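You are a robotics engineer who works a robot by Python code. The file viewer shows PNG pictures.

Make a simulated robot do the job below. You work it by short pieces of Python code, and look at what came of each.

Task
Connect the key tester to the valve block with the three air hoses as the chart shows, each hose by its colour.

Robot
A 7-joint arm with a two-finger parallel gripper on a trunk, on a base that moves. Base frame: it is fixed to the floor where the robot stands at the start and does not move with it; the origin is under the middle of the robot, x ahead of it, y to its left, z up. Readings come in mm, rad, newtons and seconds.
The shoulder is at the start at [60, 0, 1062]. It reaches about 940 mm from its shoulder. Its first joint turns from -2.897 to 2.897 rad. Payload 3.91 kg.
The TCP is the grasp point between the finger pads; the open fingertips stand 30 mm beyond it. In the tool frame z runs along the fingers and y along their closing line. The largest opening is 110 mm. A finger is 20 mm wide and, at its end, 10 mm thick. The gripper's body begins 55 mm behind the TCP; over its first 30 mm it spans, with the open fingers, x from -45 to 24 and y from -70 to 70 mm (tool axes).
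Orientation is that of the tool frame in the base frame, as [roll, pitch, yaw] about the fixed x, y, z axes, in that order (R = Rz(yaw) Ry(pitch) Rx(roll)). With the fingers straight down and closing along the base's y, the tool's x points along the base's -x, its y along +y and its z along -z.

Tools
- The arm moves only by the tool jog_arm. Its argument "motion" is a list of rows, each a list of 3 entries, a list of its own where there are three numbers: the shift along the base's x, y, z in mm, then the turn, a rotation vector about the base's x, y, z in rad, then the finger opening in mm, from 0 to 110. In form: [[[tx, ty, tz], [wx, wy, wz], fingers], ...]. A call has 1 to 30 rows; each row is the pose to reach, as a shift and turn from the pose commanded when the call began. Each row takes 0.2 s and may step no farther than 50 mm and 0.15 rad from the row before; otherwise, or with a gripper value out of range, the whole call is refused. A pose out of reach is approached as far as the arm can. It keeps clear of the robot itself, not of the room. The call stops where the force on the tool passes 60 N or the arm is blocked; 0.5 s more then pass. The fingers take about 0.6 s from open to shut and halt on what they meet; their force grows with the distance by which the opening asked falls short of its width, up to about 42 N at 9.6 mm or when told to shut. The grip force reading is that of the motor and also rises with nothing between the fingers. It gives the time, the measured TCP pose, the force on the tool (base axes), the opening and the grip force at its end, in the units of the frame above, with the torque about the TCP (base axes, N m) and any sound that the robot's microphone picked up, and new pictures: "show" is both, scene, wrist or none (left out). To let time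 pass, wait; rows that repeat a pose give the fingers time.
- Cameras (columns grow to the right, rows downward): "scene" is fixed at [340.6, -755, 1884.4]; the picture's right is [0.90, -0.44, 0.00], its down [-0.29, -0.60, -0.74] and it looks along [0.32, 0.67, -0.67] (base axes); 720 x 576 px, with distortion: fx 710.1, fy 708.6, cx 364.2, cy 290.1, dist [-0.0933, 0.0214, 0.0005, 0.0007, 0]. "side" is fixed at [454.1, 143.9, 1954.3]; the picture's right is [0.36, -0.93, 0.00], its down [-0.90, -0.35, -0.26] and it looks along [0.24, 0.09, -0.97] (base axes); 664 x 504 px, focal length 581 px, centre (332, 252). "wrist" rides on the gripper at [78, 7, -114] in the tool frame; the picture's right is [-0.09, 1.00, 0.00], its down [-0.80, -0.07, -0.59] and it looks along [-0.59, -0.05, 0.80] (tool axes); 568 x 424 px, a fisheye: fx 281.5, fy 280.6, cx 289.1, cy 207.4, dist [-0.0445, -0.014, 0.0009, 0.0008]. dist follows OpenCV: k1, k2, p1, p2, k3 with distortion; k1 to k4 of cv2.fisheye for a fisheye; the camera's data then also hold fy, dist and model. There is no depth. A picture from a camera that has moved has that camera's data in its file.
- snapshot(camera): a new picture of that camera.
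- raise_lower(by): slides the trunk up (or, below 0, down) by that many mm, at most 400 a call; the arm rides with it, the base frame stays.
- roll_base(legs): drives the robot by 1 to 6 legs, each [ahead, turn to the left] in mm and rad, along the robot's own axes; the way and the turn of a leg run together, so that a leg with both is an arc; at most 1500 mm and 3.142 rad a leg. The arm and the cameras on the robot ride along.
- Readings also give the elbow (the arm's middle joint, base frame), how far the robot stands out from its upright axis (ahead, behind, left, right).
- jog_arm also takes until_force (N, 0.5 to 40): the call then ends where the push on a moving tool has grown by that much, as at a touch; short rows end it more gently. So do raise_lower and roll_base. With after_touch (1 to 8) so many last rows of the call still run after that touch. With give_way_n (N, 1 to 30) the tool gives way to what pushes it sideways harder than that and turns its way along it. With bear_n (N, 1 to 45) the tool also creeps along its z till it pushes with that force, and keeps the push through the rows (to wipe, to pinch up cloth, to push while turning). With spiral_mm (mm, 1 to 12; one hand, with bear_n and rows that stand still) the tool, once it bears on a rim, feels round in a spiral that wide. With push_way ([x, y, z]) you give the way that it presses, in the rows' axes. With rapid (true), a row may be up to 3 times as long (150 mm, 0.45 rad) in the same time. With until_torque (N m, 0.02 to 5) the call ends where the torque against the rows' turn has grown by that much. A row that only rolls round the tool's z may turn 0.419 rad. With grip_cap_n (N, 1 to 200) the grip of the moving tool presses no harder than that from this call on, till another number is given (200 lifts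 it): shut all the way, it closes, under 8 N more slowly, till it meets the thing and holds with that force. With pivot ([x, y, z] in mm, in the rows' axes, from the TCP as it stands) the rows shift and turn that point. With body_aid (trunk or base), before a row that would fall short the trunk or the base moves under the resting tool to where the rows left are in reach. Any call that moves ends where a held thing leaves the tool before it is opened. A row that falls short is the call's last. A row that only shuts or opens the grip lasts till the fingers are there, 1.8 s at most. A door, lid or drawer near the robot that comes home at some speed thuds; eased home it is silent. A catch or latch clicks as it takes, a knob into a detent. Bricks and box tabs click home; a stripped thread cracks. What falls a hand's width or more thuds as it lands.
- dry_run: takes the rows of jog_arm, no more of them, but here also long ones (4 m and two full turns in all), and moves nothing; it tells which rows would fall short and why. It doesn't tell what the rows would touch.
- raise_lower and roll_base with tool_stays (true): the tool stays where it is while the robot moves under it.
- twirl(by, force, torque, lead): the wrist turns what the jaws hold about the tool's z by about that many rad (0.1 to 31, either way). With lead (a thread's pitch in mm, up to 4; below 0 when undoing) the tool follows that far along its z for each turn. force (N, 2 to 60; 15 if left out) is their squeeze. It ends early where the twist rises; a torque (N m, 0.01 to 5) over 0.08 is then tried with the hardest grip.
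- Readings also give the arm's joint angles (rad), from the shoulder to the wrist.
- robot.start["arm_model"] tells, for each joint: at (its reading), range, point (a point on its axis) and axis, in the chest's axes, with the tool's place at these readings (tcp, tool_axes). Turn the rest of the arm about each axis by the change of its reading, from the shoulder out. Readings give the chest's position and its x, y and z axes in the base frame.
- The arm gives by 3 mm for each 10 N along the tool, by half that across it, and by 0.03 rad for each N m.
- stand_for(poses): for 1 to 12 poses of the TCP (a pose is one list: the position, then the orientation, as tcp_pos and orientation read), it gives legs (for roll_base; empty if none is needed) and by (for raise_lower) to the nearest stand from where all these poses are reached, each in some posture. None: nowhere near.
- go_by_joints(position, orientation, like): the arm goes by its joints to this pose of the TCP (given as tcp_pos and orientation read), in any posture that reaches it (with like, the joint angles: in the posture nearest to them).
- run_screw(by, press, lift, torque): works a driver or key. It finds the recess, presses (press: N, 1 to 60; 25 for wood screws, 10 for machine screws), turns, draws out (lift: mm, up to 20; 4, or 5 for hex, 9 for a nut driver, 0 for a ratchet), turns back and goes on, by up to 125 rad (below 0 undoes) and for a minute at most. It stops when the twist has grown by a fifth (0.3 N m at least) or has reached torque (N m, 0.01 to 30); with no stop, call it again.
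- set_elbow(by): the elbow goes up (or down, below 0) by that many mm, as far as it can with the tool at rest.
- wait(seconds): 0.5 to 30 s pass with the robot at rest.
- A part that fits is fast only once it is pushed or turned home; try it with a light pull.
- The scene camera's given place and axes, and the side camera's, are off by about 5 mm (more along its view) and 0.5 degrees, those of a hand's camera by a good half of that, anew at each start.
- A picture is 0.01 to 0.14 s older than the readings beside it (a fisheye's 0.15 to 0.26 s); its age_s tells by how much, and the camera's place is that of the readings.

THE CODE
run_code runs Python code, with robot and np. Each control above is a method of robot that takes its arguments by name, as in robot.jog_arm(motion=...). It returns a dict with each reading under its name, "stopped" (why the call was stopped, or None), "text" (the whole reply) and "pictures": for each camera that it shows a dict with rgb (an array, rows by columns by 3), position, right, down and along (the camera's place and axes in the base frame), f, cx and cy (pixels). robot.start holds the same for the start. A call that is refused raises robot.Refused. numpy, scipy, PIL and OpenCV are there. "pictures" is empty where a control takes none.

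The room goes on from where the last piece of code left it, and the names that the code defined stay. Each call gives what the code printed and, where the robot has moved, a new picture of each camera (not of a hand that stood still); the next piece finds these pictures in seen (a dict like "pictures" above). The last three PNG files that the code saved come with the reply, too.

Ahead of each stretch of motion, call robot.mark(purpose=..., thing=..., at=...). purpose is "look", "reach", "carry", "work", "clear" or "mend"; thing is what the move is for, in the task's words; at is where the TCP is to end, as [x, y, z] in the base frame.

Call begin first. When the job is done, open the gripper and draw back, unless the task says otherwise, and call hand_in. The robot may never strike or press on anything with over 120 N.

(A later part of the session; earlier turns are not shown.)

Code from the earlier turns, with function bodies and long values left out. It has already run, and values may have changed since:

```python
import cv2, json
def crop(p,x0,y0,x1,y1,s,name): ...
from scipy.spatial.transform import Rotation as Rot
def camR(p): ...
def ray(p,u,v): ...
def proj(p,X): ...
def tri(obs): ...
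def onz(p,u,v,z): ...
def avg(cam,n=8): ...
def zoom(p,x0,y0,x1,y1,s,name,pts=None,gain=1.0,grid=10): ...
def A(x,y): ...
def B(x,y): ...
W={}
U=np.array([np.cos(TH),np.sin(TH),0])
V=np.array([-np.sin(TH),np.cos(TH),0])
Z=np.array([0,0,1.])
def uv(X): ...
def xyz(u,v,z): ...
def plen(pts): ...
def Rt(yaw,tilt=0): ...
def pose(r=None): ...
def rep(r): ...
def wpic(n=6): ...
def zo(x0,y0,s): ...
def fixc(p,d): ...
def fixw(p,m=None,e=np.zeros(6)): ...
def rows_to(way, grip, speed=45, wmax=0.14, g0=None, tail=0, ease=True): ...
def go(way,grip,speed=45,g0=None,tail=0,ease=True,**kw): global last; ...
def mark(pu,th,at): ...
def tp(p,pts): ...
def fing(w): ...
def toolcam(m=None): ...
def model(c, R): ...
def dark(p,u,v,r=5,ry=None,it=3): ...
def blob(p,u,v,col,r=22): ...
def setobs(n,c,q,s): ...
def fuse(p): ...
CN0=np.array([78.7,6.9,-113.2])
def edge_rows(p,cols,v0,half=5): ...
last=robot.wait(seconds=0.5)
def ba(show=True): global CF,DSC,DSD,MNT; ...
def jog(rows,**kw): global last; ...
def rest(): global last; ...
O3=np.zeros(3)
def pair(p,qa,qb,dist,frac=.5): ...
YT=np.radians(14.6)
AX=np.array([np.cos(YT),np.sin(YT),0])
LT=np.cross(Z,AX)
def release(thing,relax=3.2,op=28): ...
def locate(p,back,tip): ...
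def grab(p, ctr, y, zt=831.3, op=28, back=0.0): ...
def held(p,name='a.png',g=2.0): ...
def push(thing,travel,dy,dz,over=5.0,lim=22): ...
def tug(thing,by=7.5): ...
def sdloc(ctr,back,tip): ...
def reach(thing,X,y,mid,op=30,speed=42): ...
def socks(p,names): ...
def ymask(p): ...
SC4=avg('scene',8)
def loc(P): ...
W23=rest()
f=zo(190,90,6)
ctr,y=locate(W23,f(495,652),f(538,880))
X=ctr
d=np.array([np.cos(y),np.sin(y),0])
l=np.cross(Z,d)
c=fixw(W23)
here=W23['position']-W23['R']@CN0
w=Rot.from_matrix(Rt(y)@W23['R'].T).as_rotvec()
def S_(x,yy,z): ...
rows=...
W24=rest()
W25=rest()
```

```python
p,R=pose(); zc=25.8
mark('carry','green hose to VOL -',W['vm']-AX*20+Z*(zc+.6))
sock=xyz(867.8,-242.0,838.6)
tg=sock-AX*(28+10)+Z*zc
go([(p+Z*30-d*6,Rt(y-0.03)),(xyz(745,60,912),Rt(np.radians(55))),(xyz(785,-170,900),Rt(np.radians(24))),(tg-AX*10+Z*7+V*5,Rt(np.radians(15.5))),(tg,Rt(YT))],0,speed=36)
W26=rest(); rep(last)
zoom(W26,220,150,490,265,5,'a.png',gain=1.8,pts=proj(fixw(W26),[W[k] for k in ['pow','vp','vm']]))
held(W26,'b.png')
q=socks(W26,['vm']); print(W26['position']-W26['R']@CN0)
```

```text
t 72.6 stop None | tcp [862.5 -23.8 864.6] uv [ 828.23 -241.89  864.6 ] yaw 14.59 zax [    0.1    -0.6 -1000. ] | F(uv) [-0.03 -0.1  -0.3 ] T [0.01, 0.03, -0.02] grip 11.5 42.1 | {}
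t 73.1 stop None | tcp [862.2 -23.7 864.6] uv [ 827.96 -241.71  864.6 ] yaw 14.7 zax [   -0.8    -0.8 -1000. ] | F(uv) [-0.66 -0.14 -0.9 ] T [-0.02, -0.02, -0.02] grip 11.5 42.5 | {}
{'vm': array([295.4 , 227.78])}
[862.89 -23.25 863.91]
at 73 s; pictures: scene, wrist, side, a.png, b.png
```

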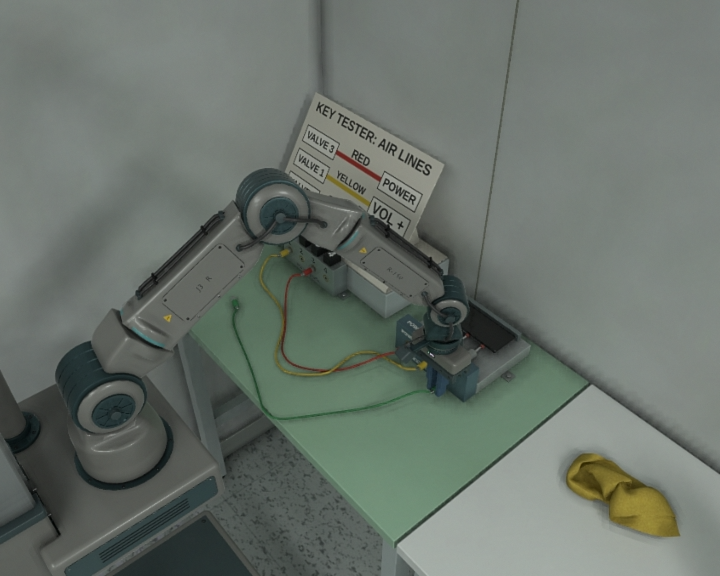

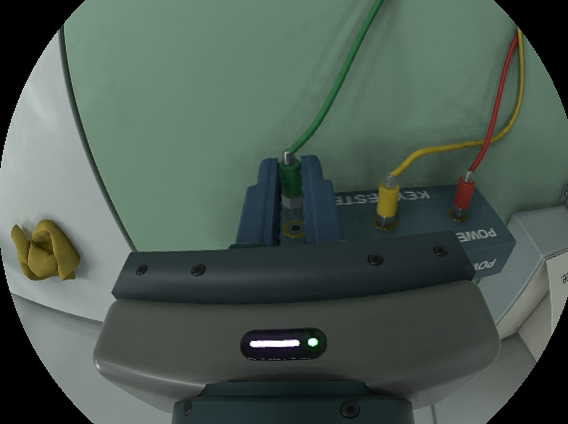

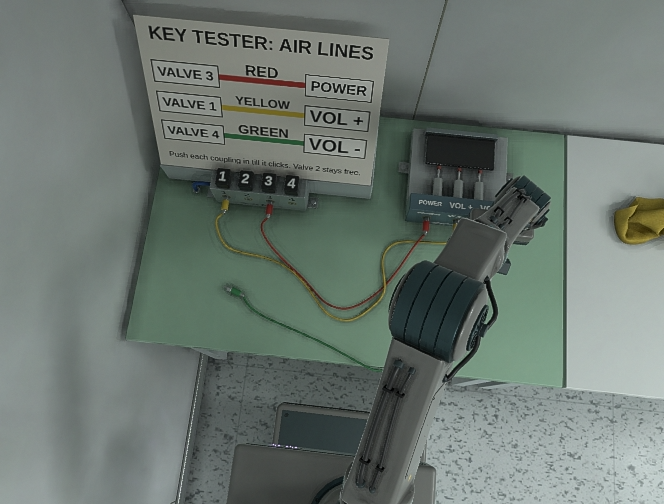

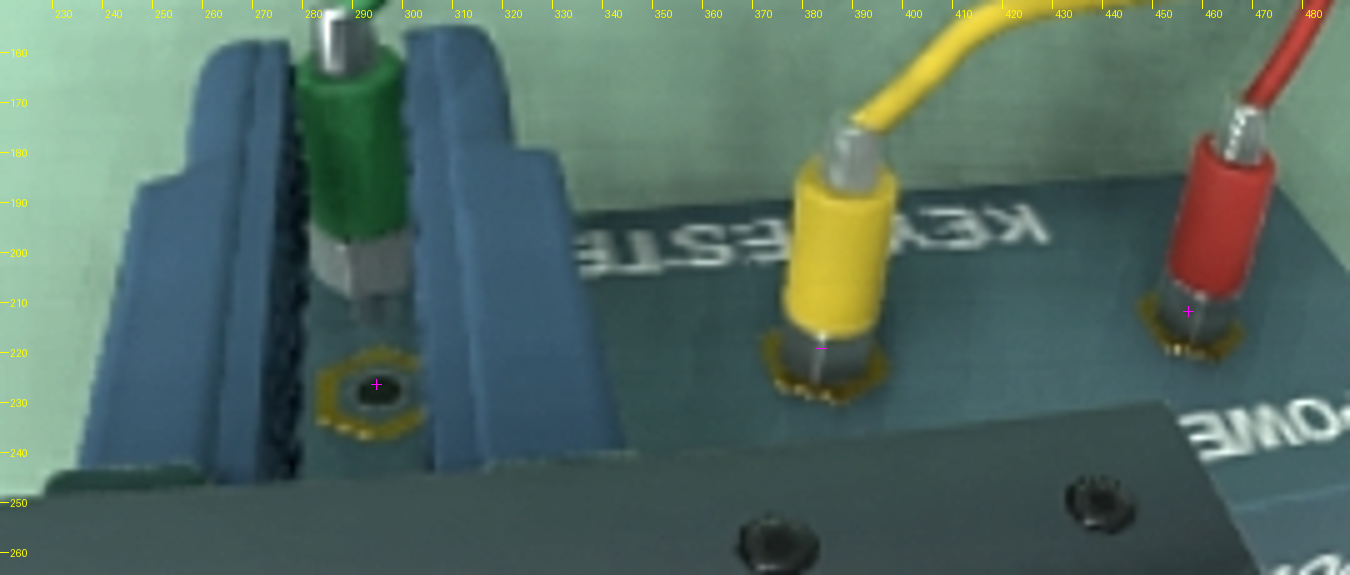

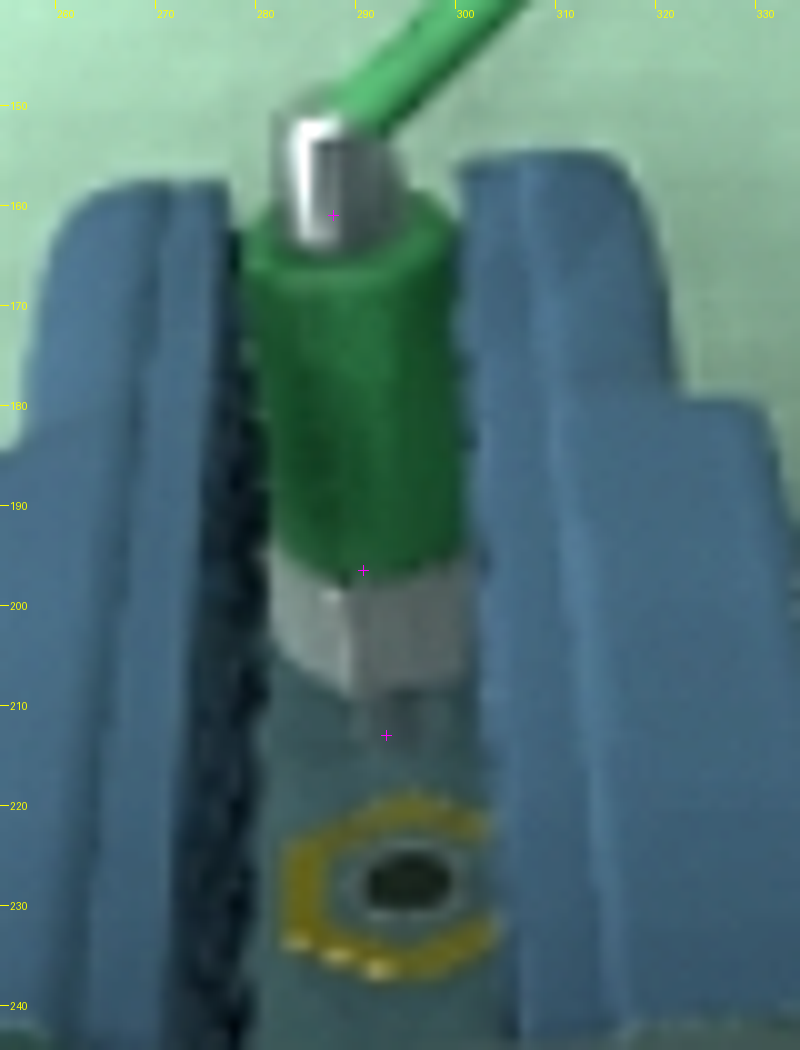

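```python
o,D=ray(toolcam(),*q['vm']); Sx=o+D*(25.7-o[2])/D[2]; print('socket in tool',Sx)
cols=list(range(340,372,5))+list(range(404,450,6)); E=edge_rows(W26,cols,np.interp(cols,[336,456],[192,184.5]),3)
c=fixw(W26); Xe=np.array([uv(onz(c,u_,v_,800)) for u_,v_ in E]); ue=np.median(Xe[:,0]); O,D=ray(c,*q['vm']); O=uv(O);D=uv(D); Sz=O+D*(ue-O[0])/D[0]
print(Xe[:,0].round(1),Sz)
zt=(W26['position']-W26['R']@CN0)[2]; dz=np.clip(Sz[2]+0.3+25.8-zt,-.8,.8); print('dz',dz)
r=push('green hose into VOL -',-Sx[0]-19.8,Sx[1]+.25,dz)
if r.get('heard') and r['stopped'] is None: tug('green hose at VOL -',8)
W27=fuse(wpic()); held(W27)
SD5=avg('side',8); SC5=avg('scene',8)
zoom(SD5,205,270,265,310,20,'b.png',gain=1.5)
zoom(SC5,210,280,380,440,6,'c.png',gain=1.5)
```

```text
socket in tool [-39.77  -0.41  25.7 ]
[868.9 869.2 869.2 868.9 869.  869.3 868.9 869.1 869.5 869.  869.4 869.1 869.1 869.  869.4] [ 869.11 -241.71  837.69]
dz -0.11875104304237993
t 75.6 stop None | tcp [881.3 -18.3 865.4] uv [ 847.81 -241.34  865.4 ] yaw 14.59 zax [ -15.9   -2.5 -999.9] | F(uv) [-17.07   0.76   4.2 ] T [-0.08, 0.4, 0.03] grip 11.5 41.8 | {'heard': 'snap'}
went 19.844419690718375 of 19.967491773100843
t 76.5 stop None | tcp [880.8 -18.3 865.1] uv [ 847.33 -241.21  865.1 ] yaw 14.53 zax [   -1.1     0.3 -1000. ] | F(uv) [-0.85 -0.09  1.8 ] T [0.0, 0.05, 0.01] grip 11.5 42.4 | {}
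gave -0.4838545852409856
at 77 s; pictures: scene, wrist, side, a.png, b.png, c.png
```

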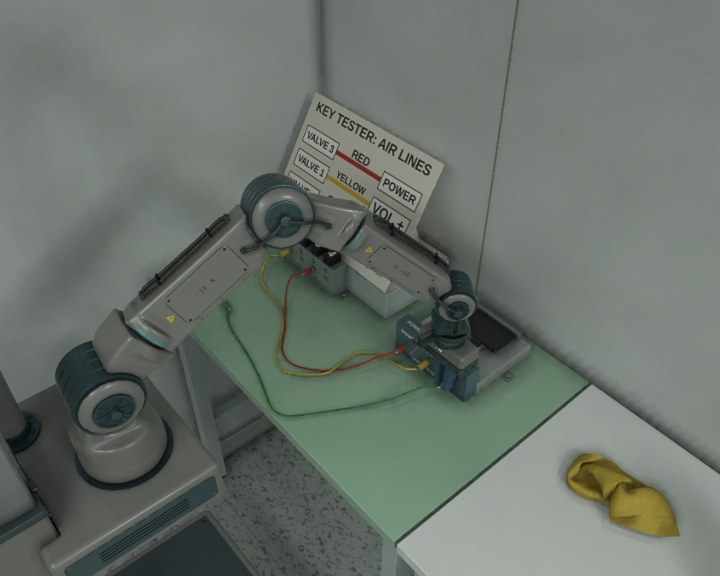

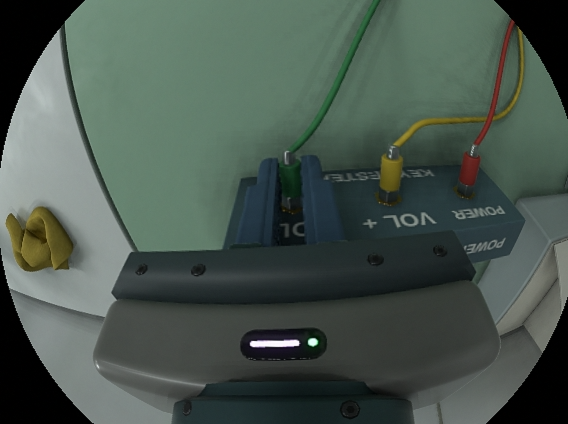

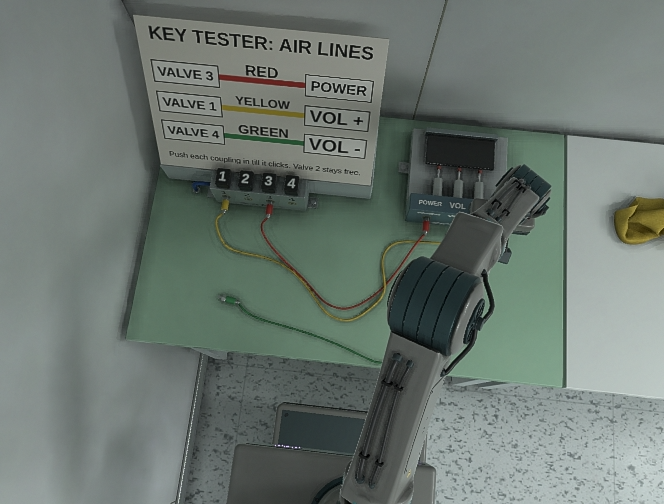

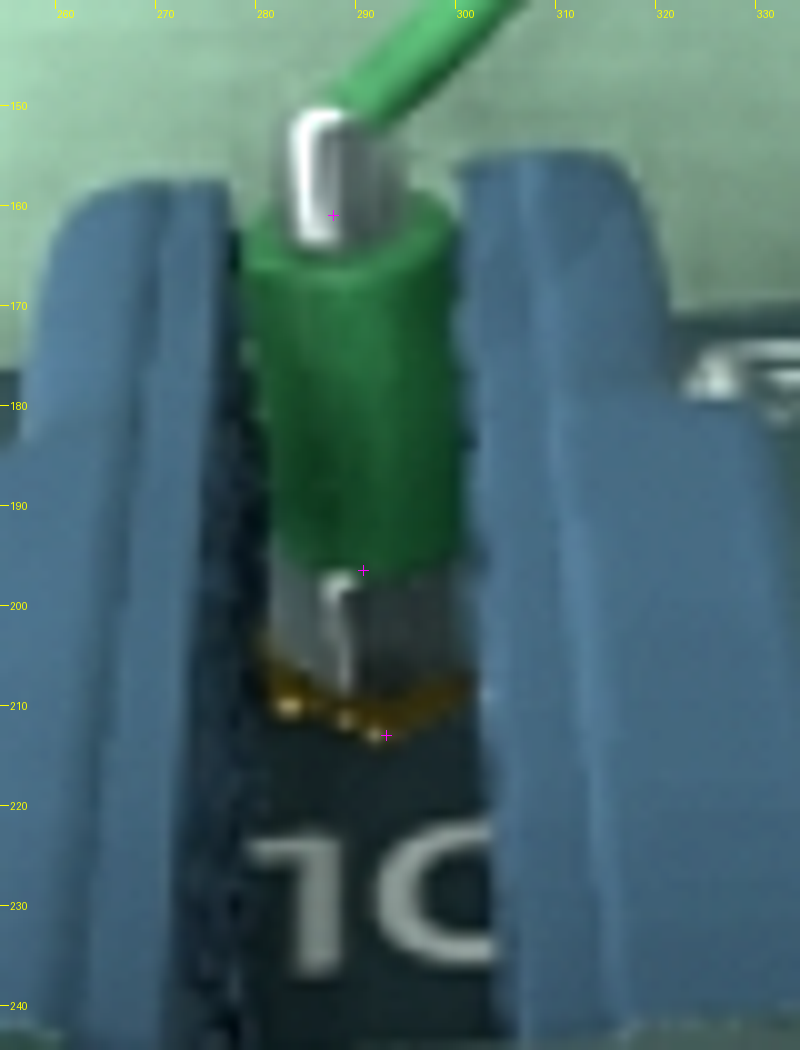

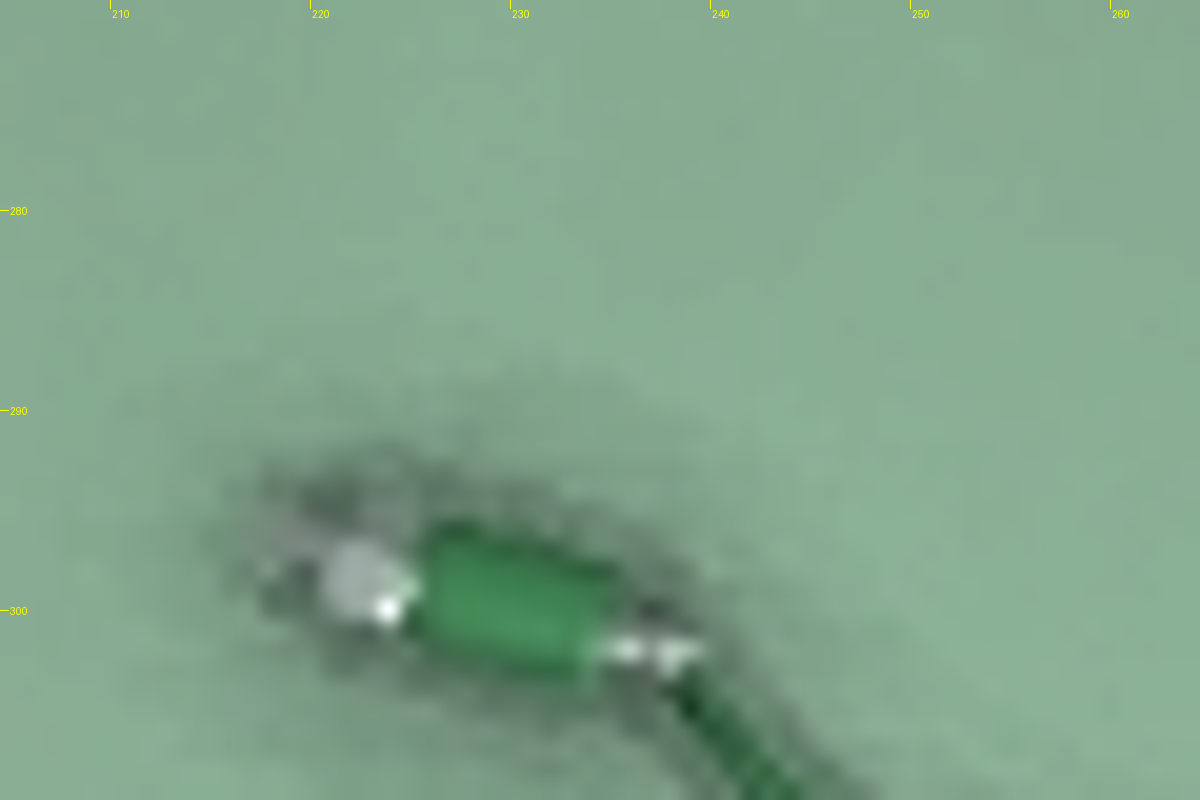

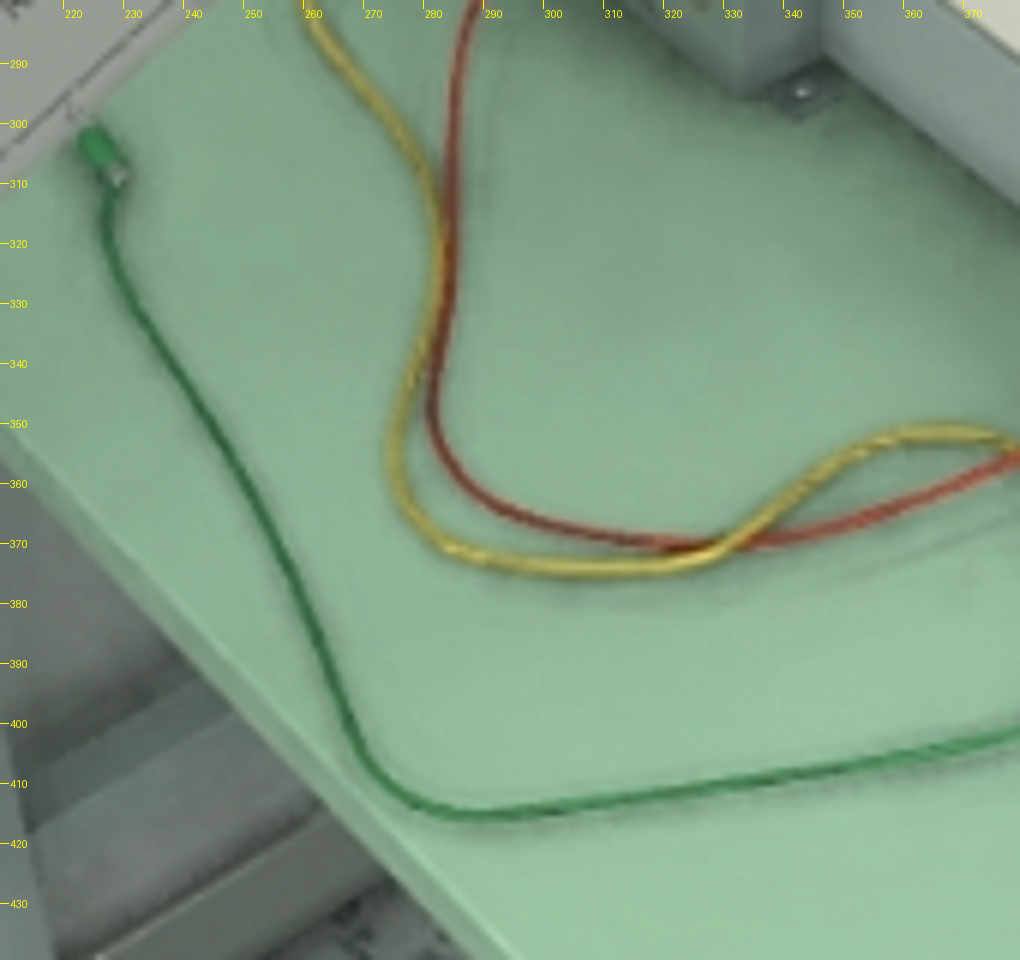

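```python
p0=pose()[0]
jog([(-AX*3.3,O3,0)]); print('gave',(pose()[0]-p0)@AX)
SD6=avg('side',8); zoom(SD6,205,280,265,320,20,'b.png',gain=1.5)
```

```text
t 77.5 stop None | tcp [880.5 -18.7 864.8] uv [ 846.93 -241.52  864.8 ] yaw 14.64 zax [  11.     1.2 -999.9] | F(uv) [ 7.21 -1.27  1.  ] T [0.04, -0.19, -0.05] grip 11.5 41.8 | {}
gave -0.39114049444179244
at 78 s; pictures: scene, wrist, side, b.png
```

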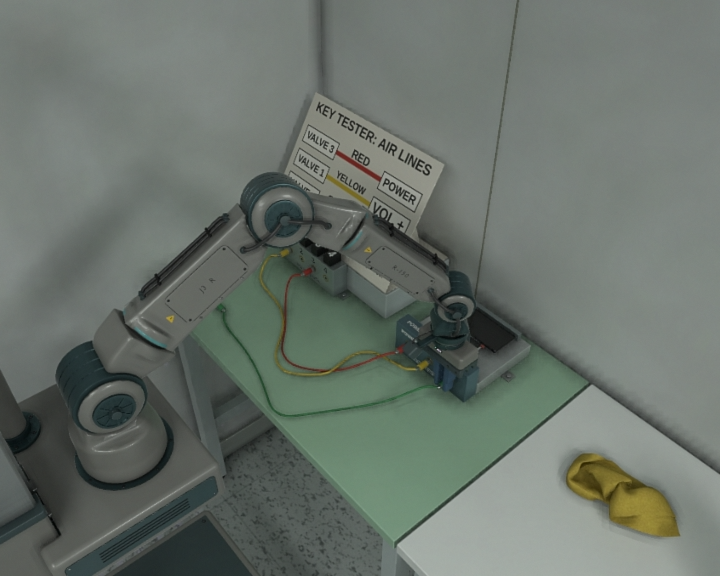

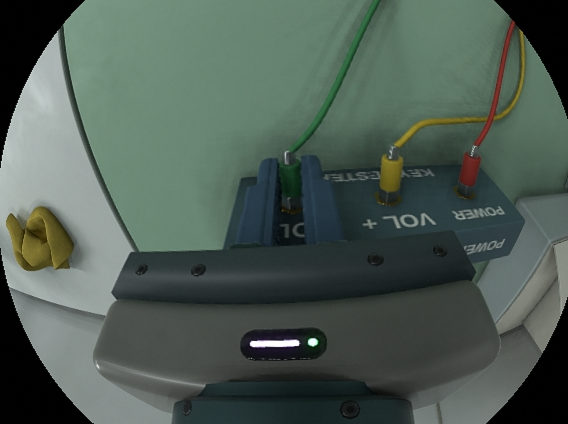

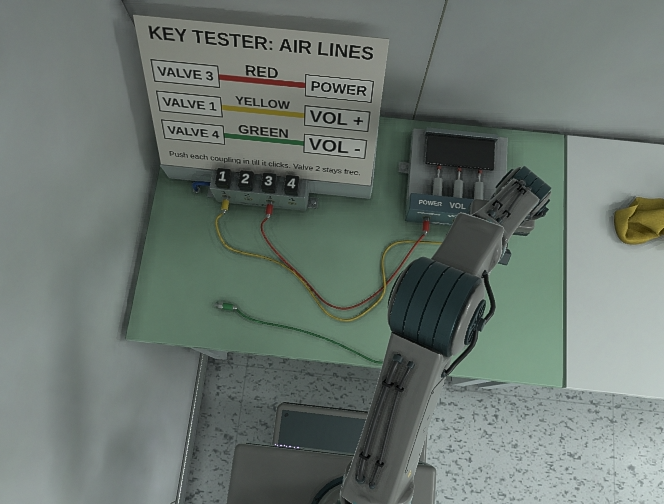

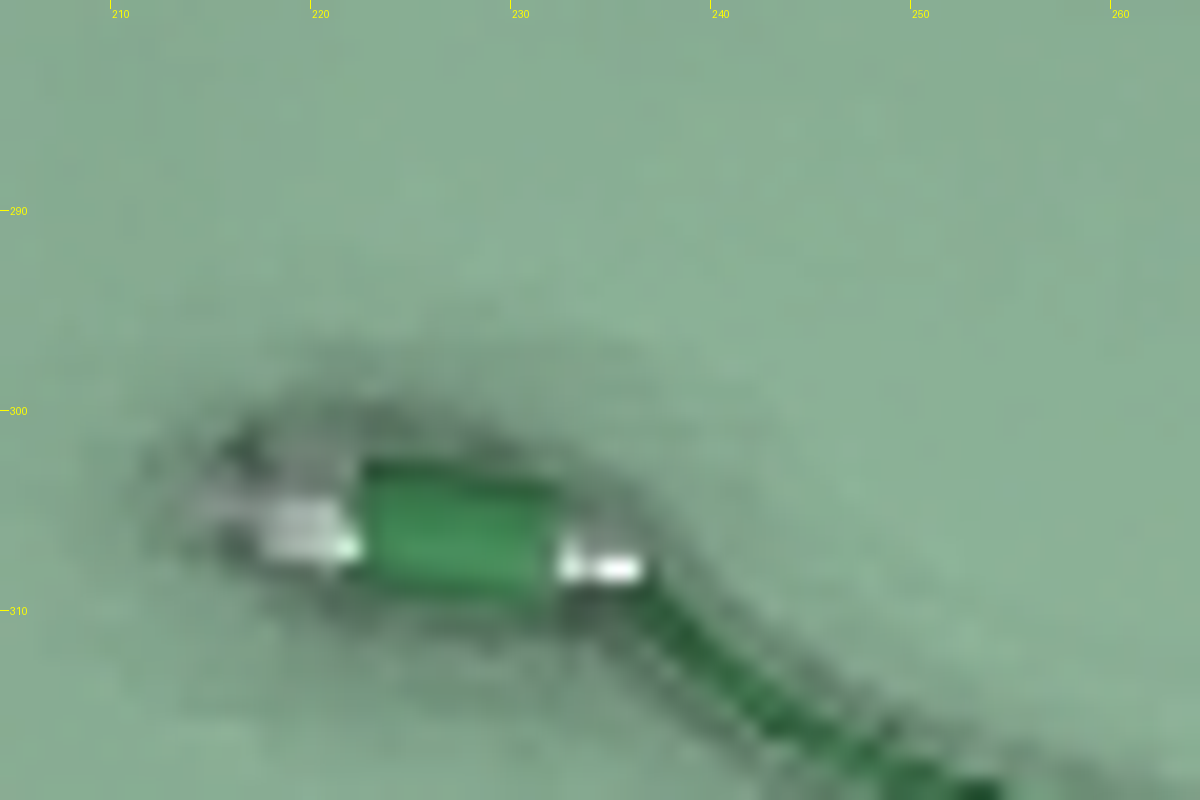

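```python
def green(p,c,near,k,rad):
    a=p['rgb'].astype(np.float32); a=cv2.GaussianBlur(a,(0,0),.6); s=(a[...,1]-a[...,0])/(a[...,0]+a[...,1]+10)
    u0,v0=proj(c,near); yy,xx=np.mgrid[:s.shape[0],:s.shape[1]]; win=(xx-u0)**2+(yy-v0)**2<rad**2
    bg=np.median(s[win]); m=((s>bg+.10)&win&(a[...,1]>a[...,2]*1.25)).astype(np.uint8)
    m=cv2.morphologyEx(m,cv2.MORPH_OPEN,cv2.getStructuringElement(cv2.MORPH_ELLIPSE,(k,k)))
    n,lab,st,cen=cv2.connectedComponentsWithStats(m); i=1+st[1:,4].argmax(); vv,uu=np.nonzero(lab==i)
    C=np.cov(np.c_[uu,vv].T); e=np.linalg.eigh(C)[1][:,1]; X=onz(c,*cen[i],806.5); dd=onz(c,*(cen[i]+e*3),806.5)-X
    if dd@V<0: dd=-dd
    y=np.arctan2(dd[1],dd[0]); print('green',uv(X),np.degrees(y).round(1),'area',st[i,4],'t',last['clock']); return X,y,st[i,4]
X0,y0,_=green(SD6,CF['SD'],xyz(660,255,806.5),5,30)
release('green hose at VOL -',relax=3.2,op=30)
s1=robot.snapshot(camera='side')['pictures']['side']
X,y,ar=green(s1,CF['SD'],X0,5,45)
y=np.clip(y,np.radians(90),np.radians(125)); Xp=X+np.clip(X-X0,-12,12)*1.0
mark('reach','green hose, valve end',[Xp[0],Xp[1],831.2])
tg=Xp.copy(); tg[2]=855
go([(xyz(720,40,910),Rt(np.radians(65))),(tg+[0,0,22]-V*12,Rt(y-.03)),(tg,Rt(y))],60,g0=30,speed=44)
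def wq():
    p=robot.snapshot(camera='wrist')['pictures']['wrist']; p=dict(p); p['tcp'],p['R']=pose(); return fuse(p)
last=robot.wait(seconds=0.5); W28=wq()
X1,y1,ar=green(W28,fixw(W28),Xp,11,70)
zoom(W28,220,100,360,230,8,'a.png',gain=1.7,pts=proj(fixw(W28),X1))
Rr=W28['R'].T@(X1-W28['tcp']); print('tool',Rr)
if 380<ar<800 and abs(Rr[0])<20 and abs(Rr[1])<35 and abs(y1-y)<.35:
    grab(W28,X1,y1,op=50,zt=831.3,back=0.3)
    W29=fuse(wpic(3)); held(W29,'b.png'); print(W29['position']-W29['R']@CN0)
```

```text
green [650.23 255.87 806.5 ] 100.7 area 51 t 77.5
t 79.2 stop None | tcp [872.3 -20.9 902.1] uv [ 838.44 -241.57  902.1 ] yaw 14.47 zax [   -0.6    -1.8 -1000. ] | F(uv) [ 0.1  -0.03  0.1 ] T [0.01, -0.01, 0.01] grip 30.5 0.1 | {}
green [636.38 257.34 806.5 ] 110.8 area 55 t 79.2
t 83.3 stop None | tcp [536.3 406.9 856.7] uv [622.   257.49 856.7 ] yaw 110.73 zax [   -5.5    -4.2 -1000. ] | F(uv) [ 0.59  0.26 -0.9 ] T [0.0, -0.01, 0.03] grip 59.7 0.0 | {}
green [609.11 260.19 806.5 ] 124.9 area 507 t 83.8
tool [-4.04 12.2  50.18]
shift [-12.85   1.63 -24.18] turn [ 0.18 -0.33 14.2 ]
t 85.8 stop None | tcp [525.7 406.2 830.1] uv [611.57 259.5  830.1 ] yaw 125.11 zax [   -1.6     5.  -1000. ] | F(uv) [ 0.05 -0.22  0.6 ] T [0.01, 0.05, 0.01] grip 11.4 42.1 | {}
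[525.   406.46 830.05]
at 86 s; pictures: scene, wrist, side, a.png, b.png
```

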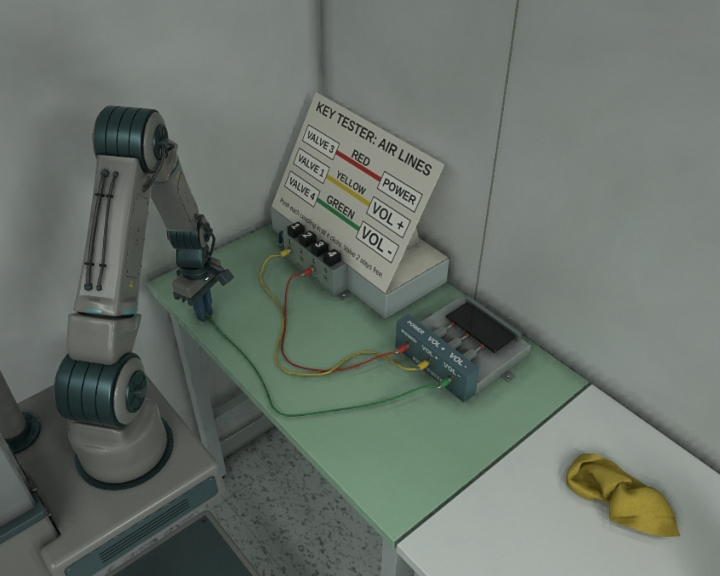

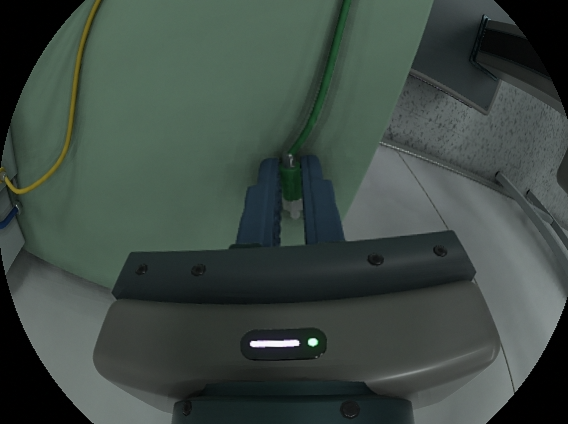

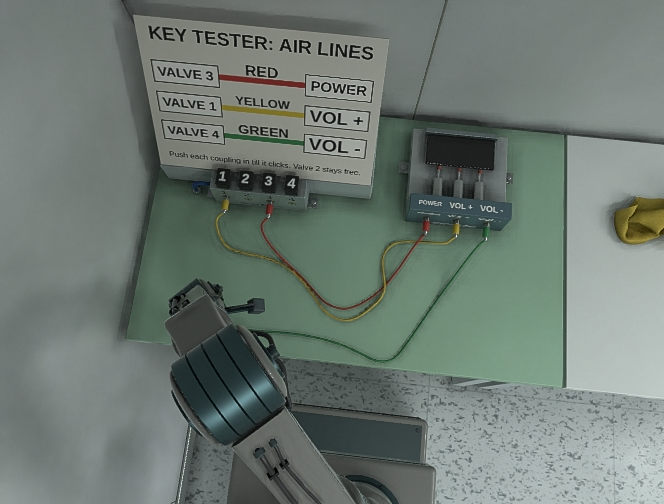

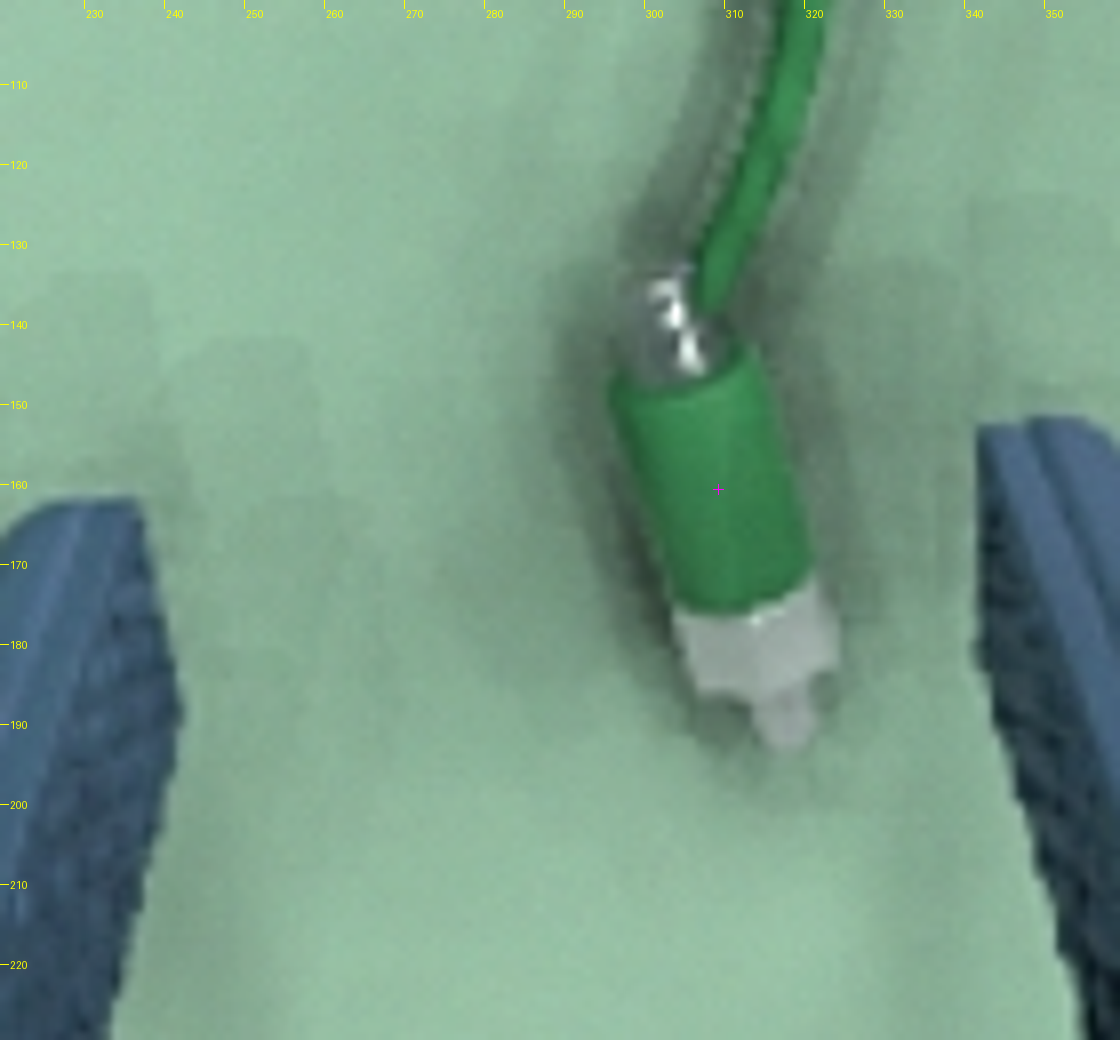

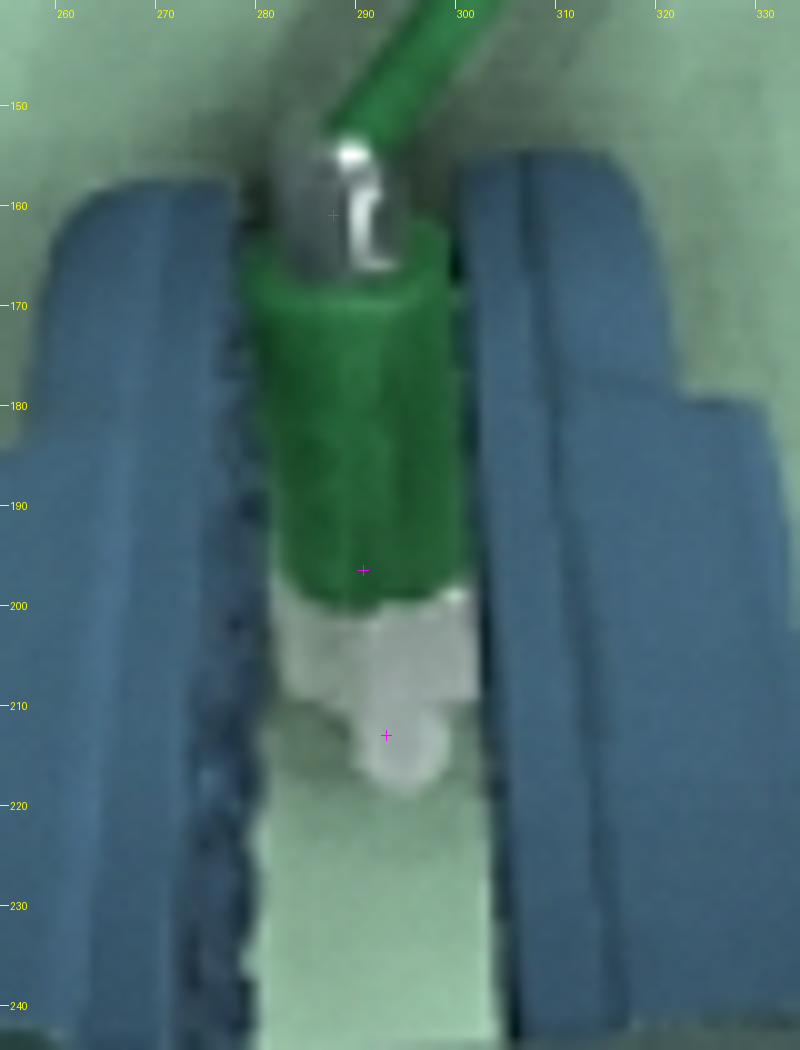

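```python
p,R=pose(); zc=23.8
mark('carry','green hose to valve 4',W['v4']-AX*20+Z*(zc+2))
sock=xyz(869.0,150.8,839.0)
tg=sock-AX*(28+10)+Z*zc
go([(p+Z*30+U*8-V*5,Rt(np.radians(117))),(xyz(735,190,895),Rt(np.radians(58))),(tg-AX*14+Z*8+V*2,Rt(np.radians(17))),(tg,Rt(YT))],0,speed=34)
W30=rest(); rep(last)
zoom(W30,230,150,500,265,5,'a.png',gain=1.8,pts=proj(fixw(W30),[W[k] for k in ['v1','v2','v3','v4']]))
held(W30,'b.png')
q=socks(W30,['v4','v2']); print(pair(W30,q['v4'],q['v2'],90,0),W30['position']-W30['R']@CN0)
```

```text
t 89.7 stop None | tcp [765.5 357.7 862.1] uv [831.21 151.74 862.1 ] yaw 14.76 zax [    2.6    -2.  -1000. ] | F(uv) [ 0.1   0.39 -0.6 ] T [0.03, 0.03, 0.01] grip 11.4 41.9 | {}
t 90.2 stop None | tcp [765.5 357.9 862.1] uv [831.26 151.93 862.1 ] yaw 14.76 zax [    2.1    -0.1 -1000. ] | F(uv) [0.88 0.18 0.1 ] T [0.01, -0.02, -0.01] grip 11.4 42.0 | {}
{'v4': array([294.36, 225.73]), 'v2': array([424.06, 215.09])}
(array([-37.59,  -0.92,  25.28]), np.float64(-0.18020503322625697)) [765.55 357.78 862.08]
at 90 s; pictures: scene, wrist, side, a.png, b.png
```

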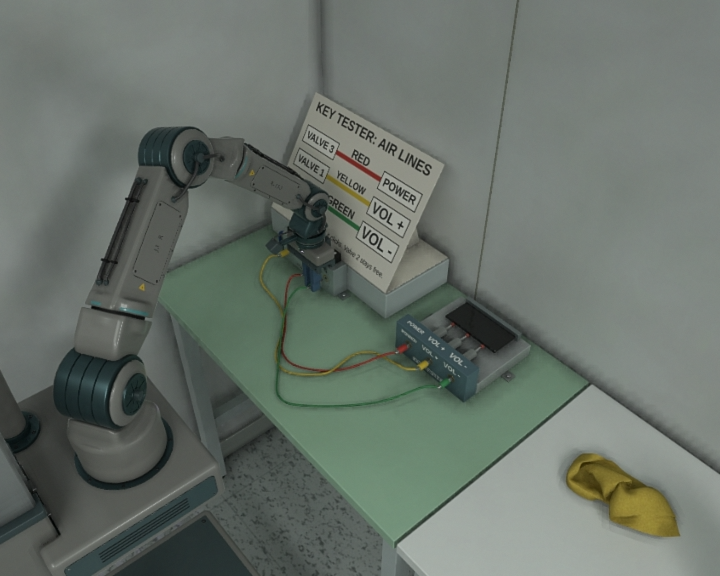

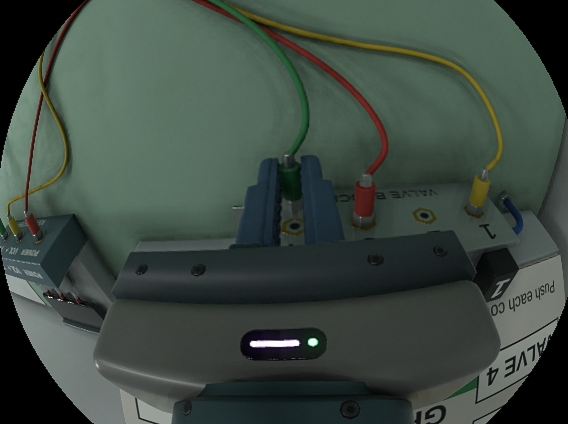

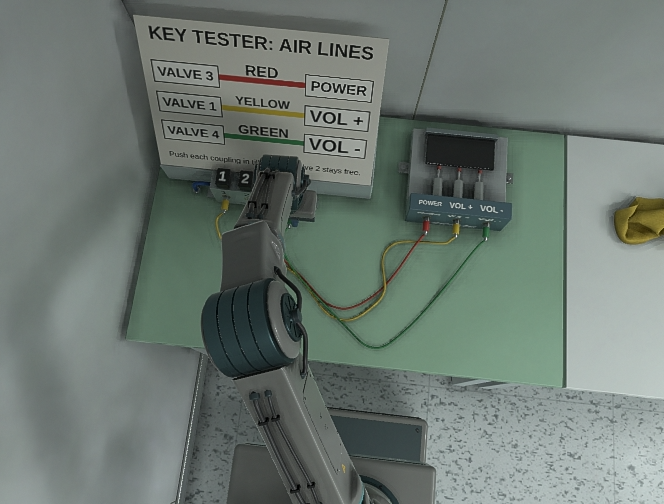

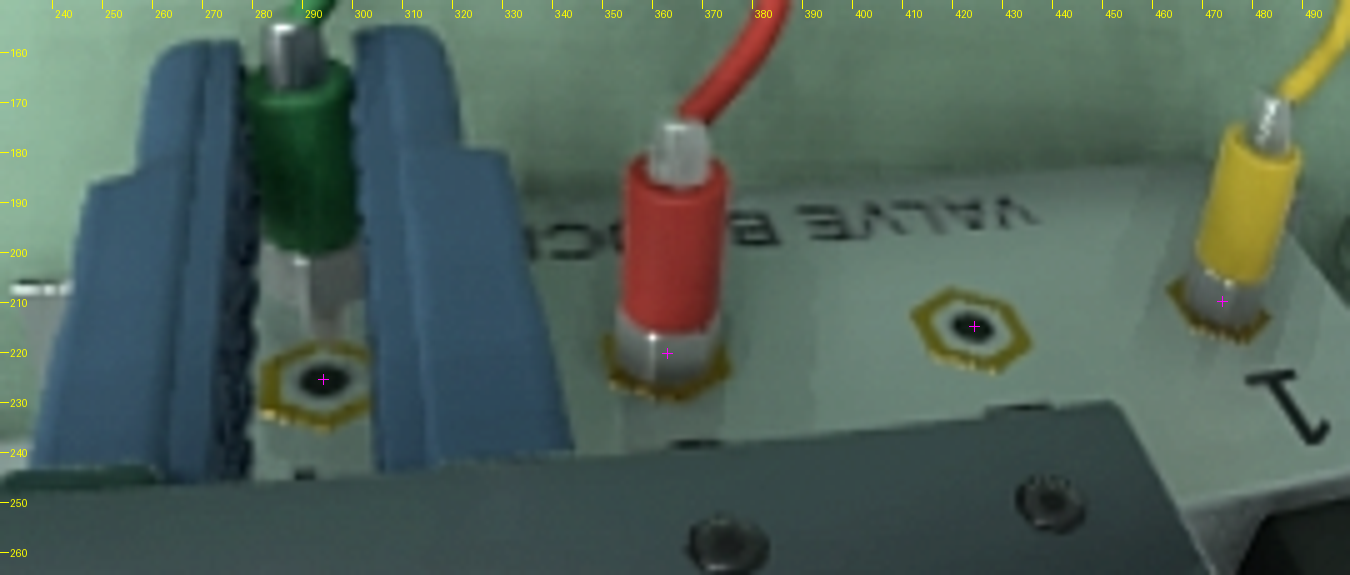

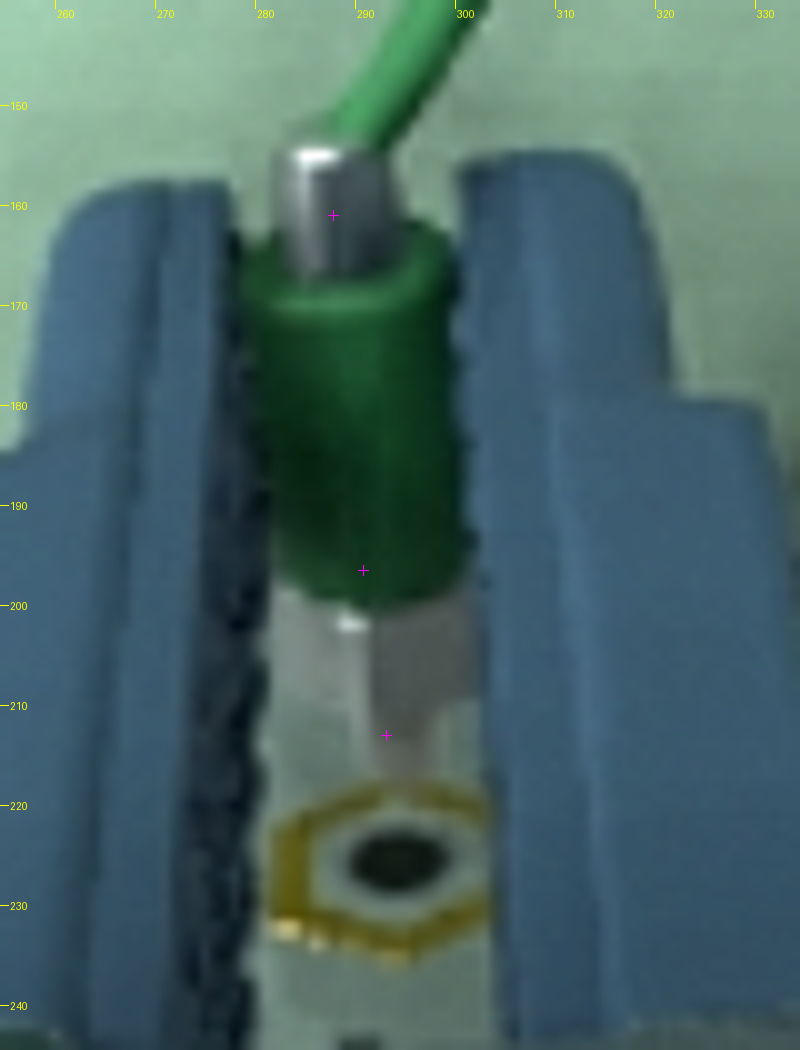

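```python
r=push('green hose into valve 4',17.2,-0.7,0.2)
F=-np.array(r['force'])@AX
if r.get('heard') and r['stopped'] is None: tug('green hose at valve 4',0.44*F+3.2)
W31=fuse(wpic()); held(W31)
```

```text
t 92.4 stop None | tcp [781.9 360.8 863.1] uv [847.86 150.58 863.1 ] yaw 14.53 zax [ -13.2   -5.1 -999.9] | F(uv) [-12.35  -0.58   1.9 ] T [-0.09, 0.19, -0.04] grip 11.4 42.7 | {'heard': 'snap'}
went 16.601431534809343 of 17.2
t 93.1 stop None | tcp [781.3 360.4 862.7] uv [847.18 150.34 862.7 ] yaw 14.42 zax [    7.4     3.5 -1000. ] | F(uv) [ 8.66  2.28 -1.5 ] T [0.06, -0.17, 0.05] grip 11.4 41.3 | {}
gave -0.6814532455864588
at 93 s; pictures: scene, wrist, side, a.png
```

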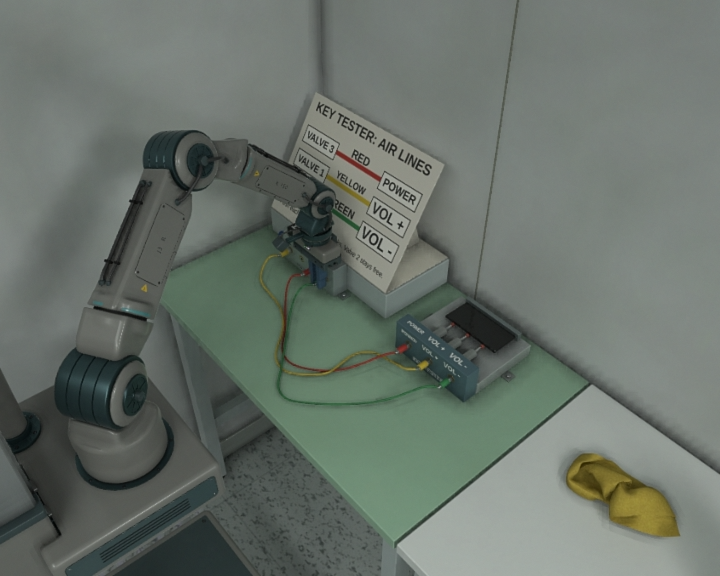

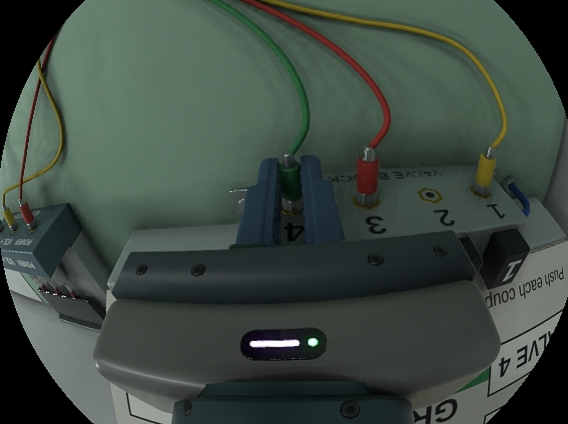

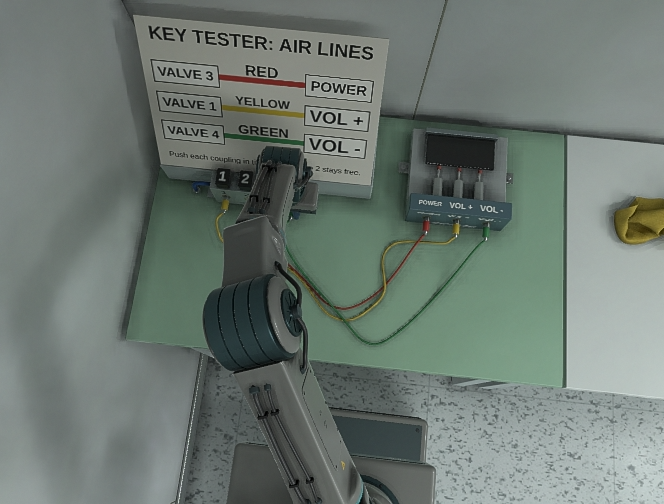

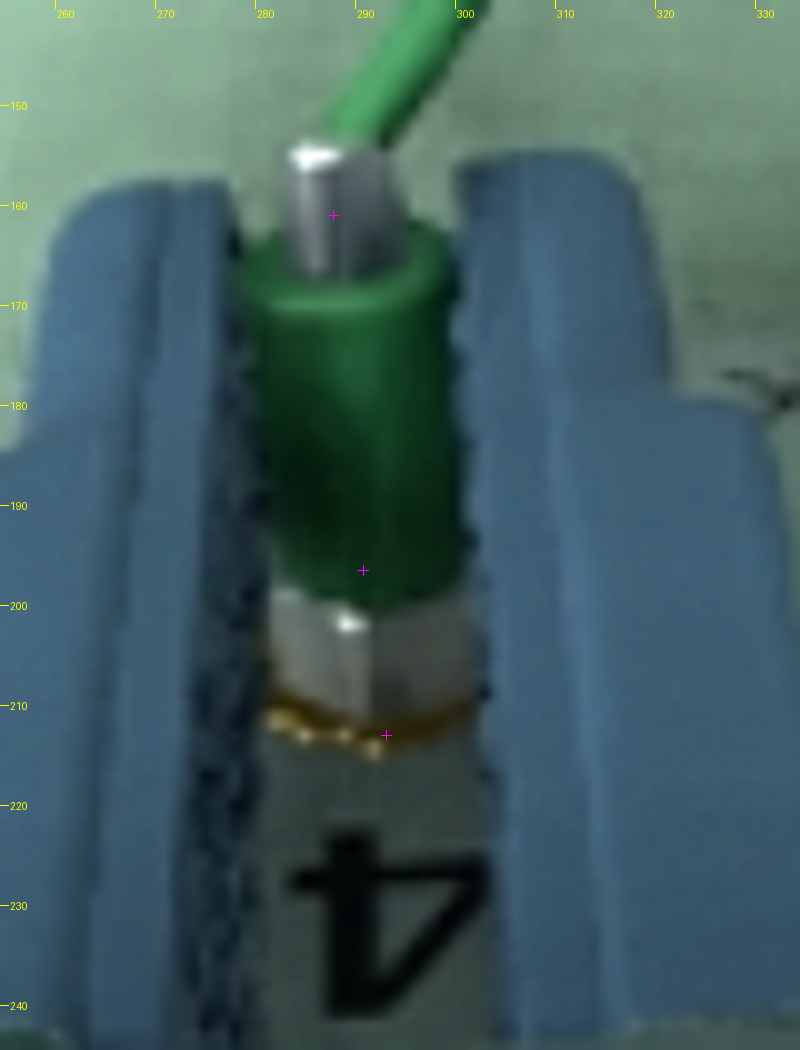

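```python
p=pose()[0]; a=AX*3.6; end=Z*170-AX*170-LT*90
mark('clear','green hose at valve 4',p+end)
jog([(a,O3,0),(a,O3,28),(a+Z*16-AX,O3,28),(Z*42-AX*7,O3,28),(Z*75-AX*32-LT*8,O3,50),(Z*105-AX*66-LT*25,O3,80),(Z*132-AX*102-LT*47,O3,110),(Z*154-AX*137-LT*69,O3,110),(Z*166-AX*161-LT*84,O3,110),(end,O3,110)])
WF=rest(); SCF=avg('scene',8); SDF=avg('side',6)
zoom(SCF,235,195,500,425,5,'a.png',gain=1.4,grid=20)
zoom(SDF,190,120,530,370,4,'b.png',gain=1.3,grid=20)
```

```text
Traceback (most recent call last):
  File "code47", line 4, in <module>
    jog([(a,O3,0),(a,O3,28),(a+Z*16-AX,O3,28),(Z*42-AX*7,O3,28),(Z*75-AX*32-LT*8,O3,50),(Z*105-AX*66-LT*25,O3,80),(Z*132-AX*102-LT*47,O3,110),(Z*154-AX*137-LT*69,O3,110),(Z*166-AX*161-LT*84,O3,110),(end,O3,110)])
    ~~~^^^^^^^^^^^^^^^^^^^^^^^^^^^^^^^^^^^^^^^^^^^^^^^^^^^^^^^^^^^^^^^^^^^^^^^^^^^^^^^^^^^^^^^^^^^^^^^^^^^^^^^^^^^^^^^^^^^^^^^^^^^^^^^^^^^^^^^^^^^^^^^^^^^^^^^^^^^^^^^^^^^^^^^^^^^^^^^^^^^^^^^^^^^^^^^^^^^^^^^^^^^^^
  File "code19", line 4, in jog
    last=robot.jog_arm(motion=[[np.round(np.array(r[0],float),2).tolist(),np.round(np.array(r[1],float),5).tolist(),float(r[2])] for r in rows],**kw); rep(last); return last
Refused: row 7 steps farther than a row can; nothing moved
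at 93 s; pictures: scene, wrist, side
```

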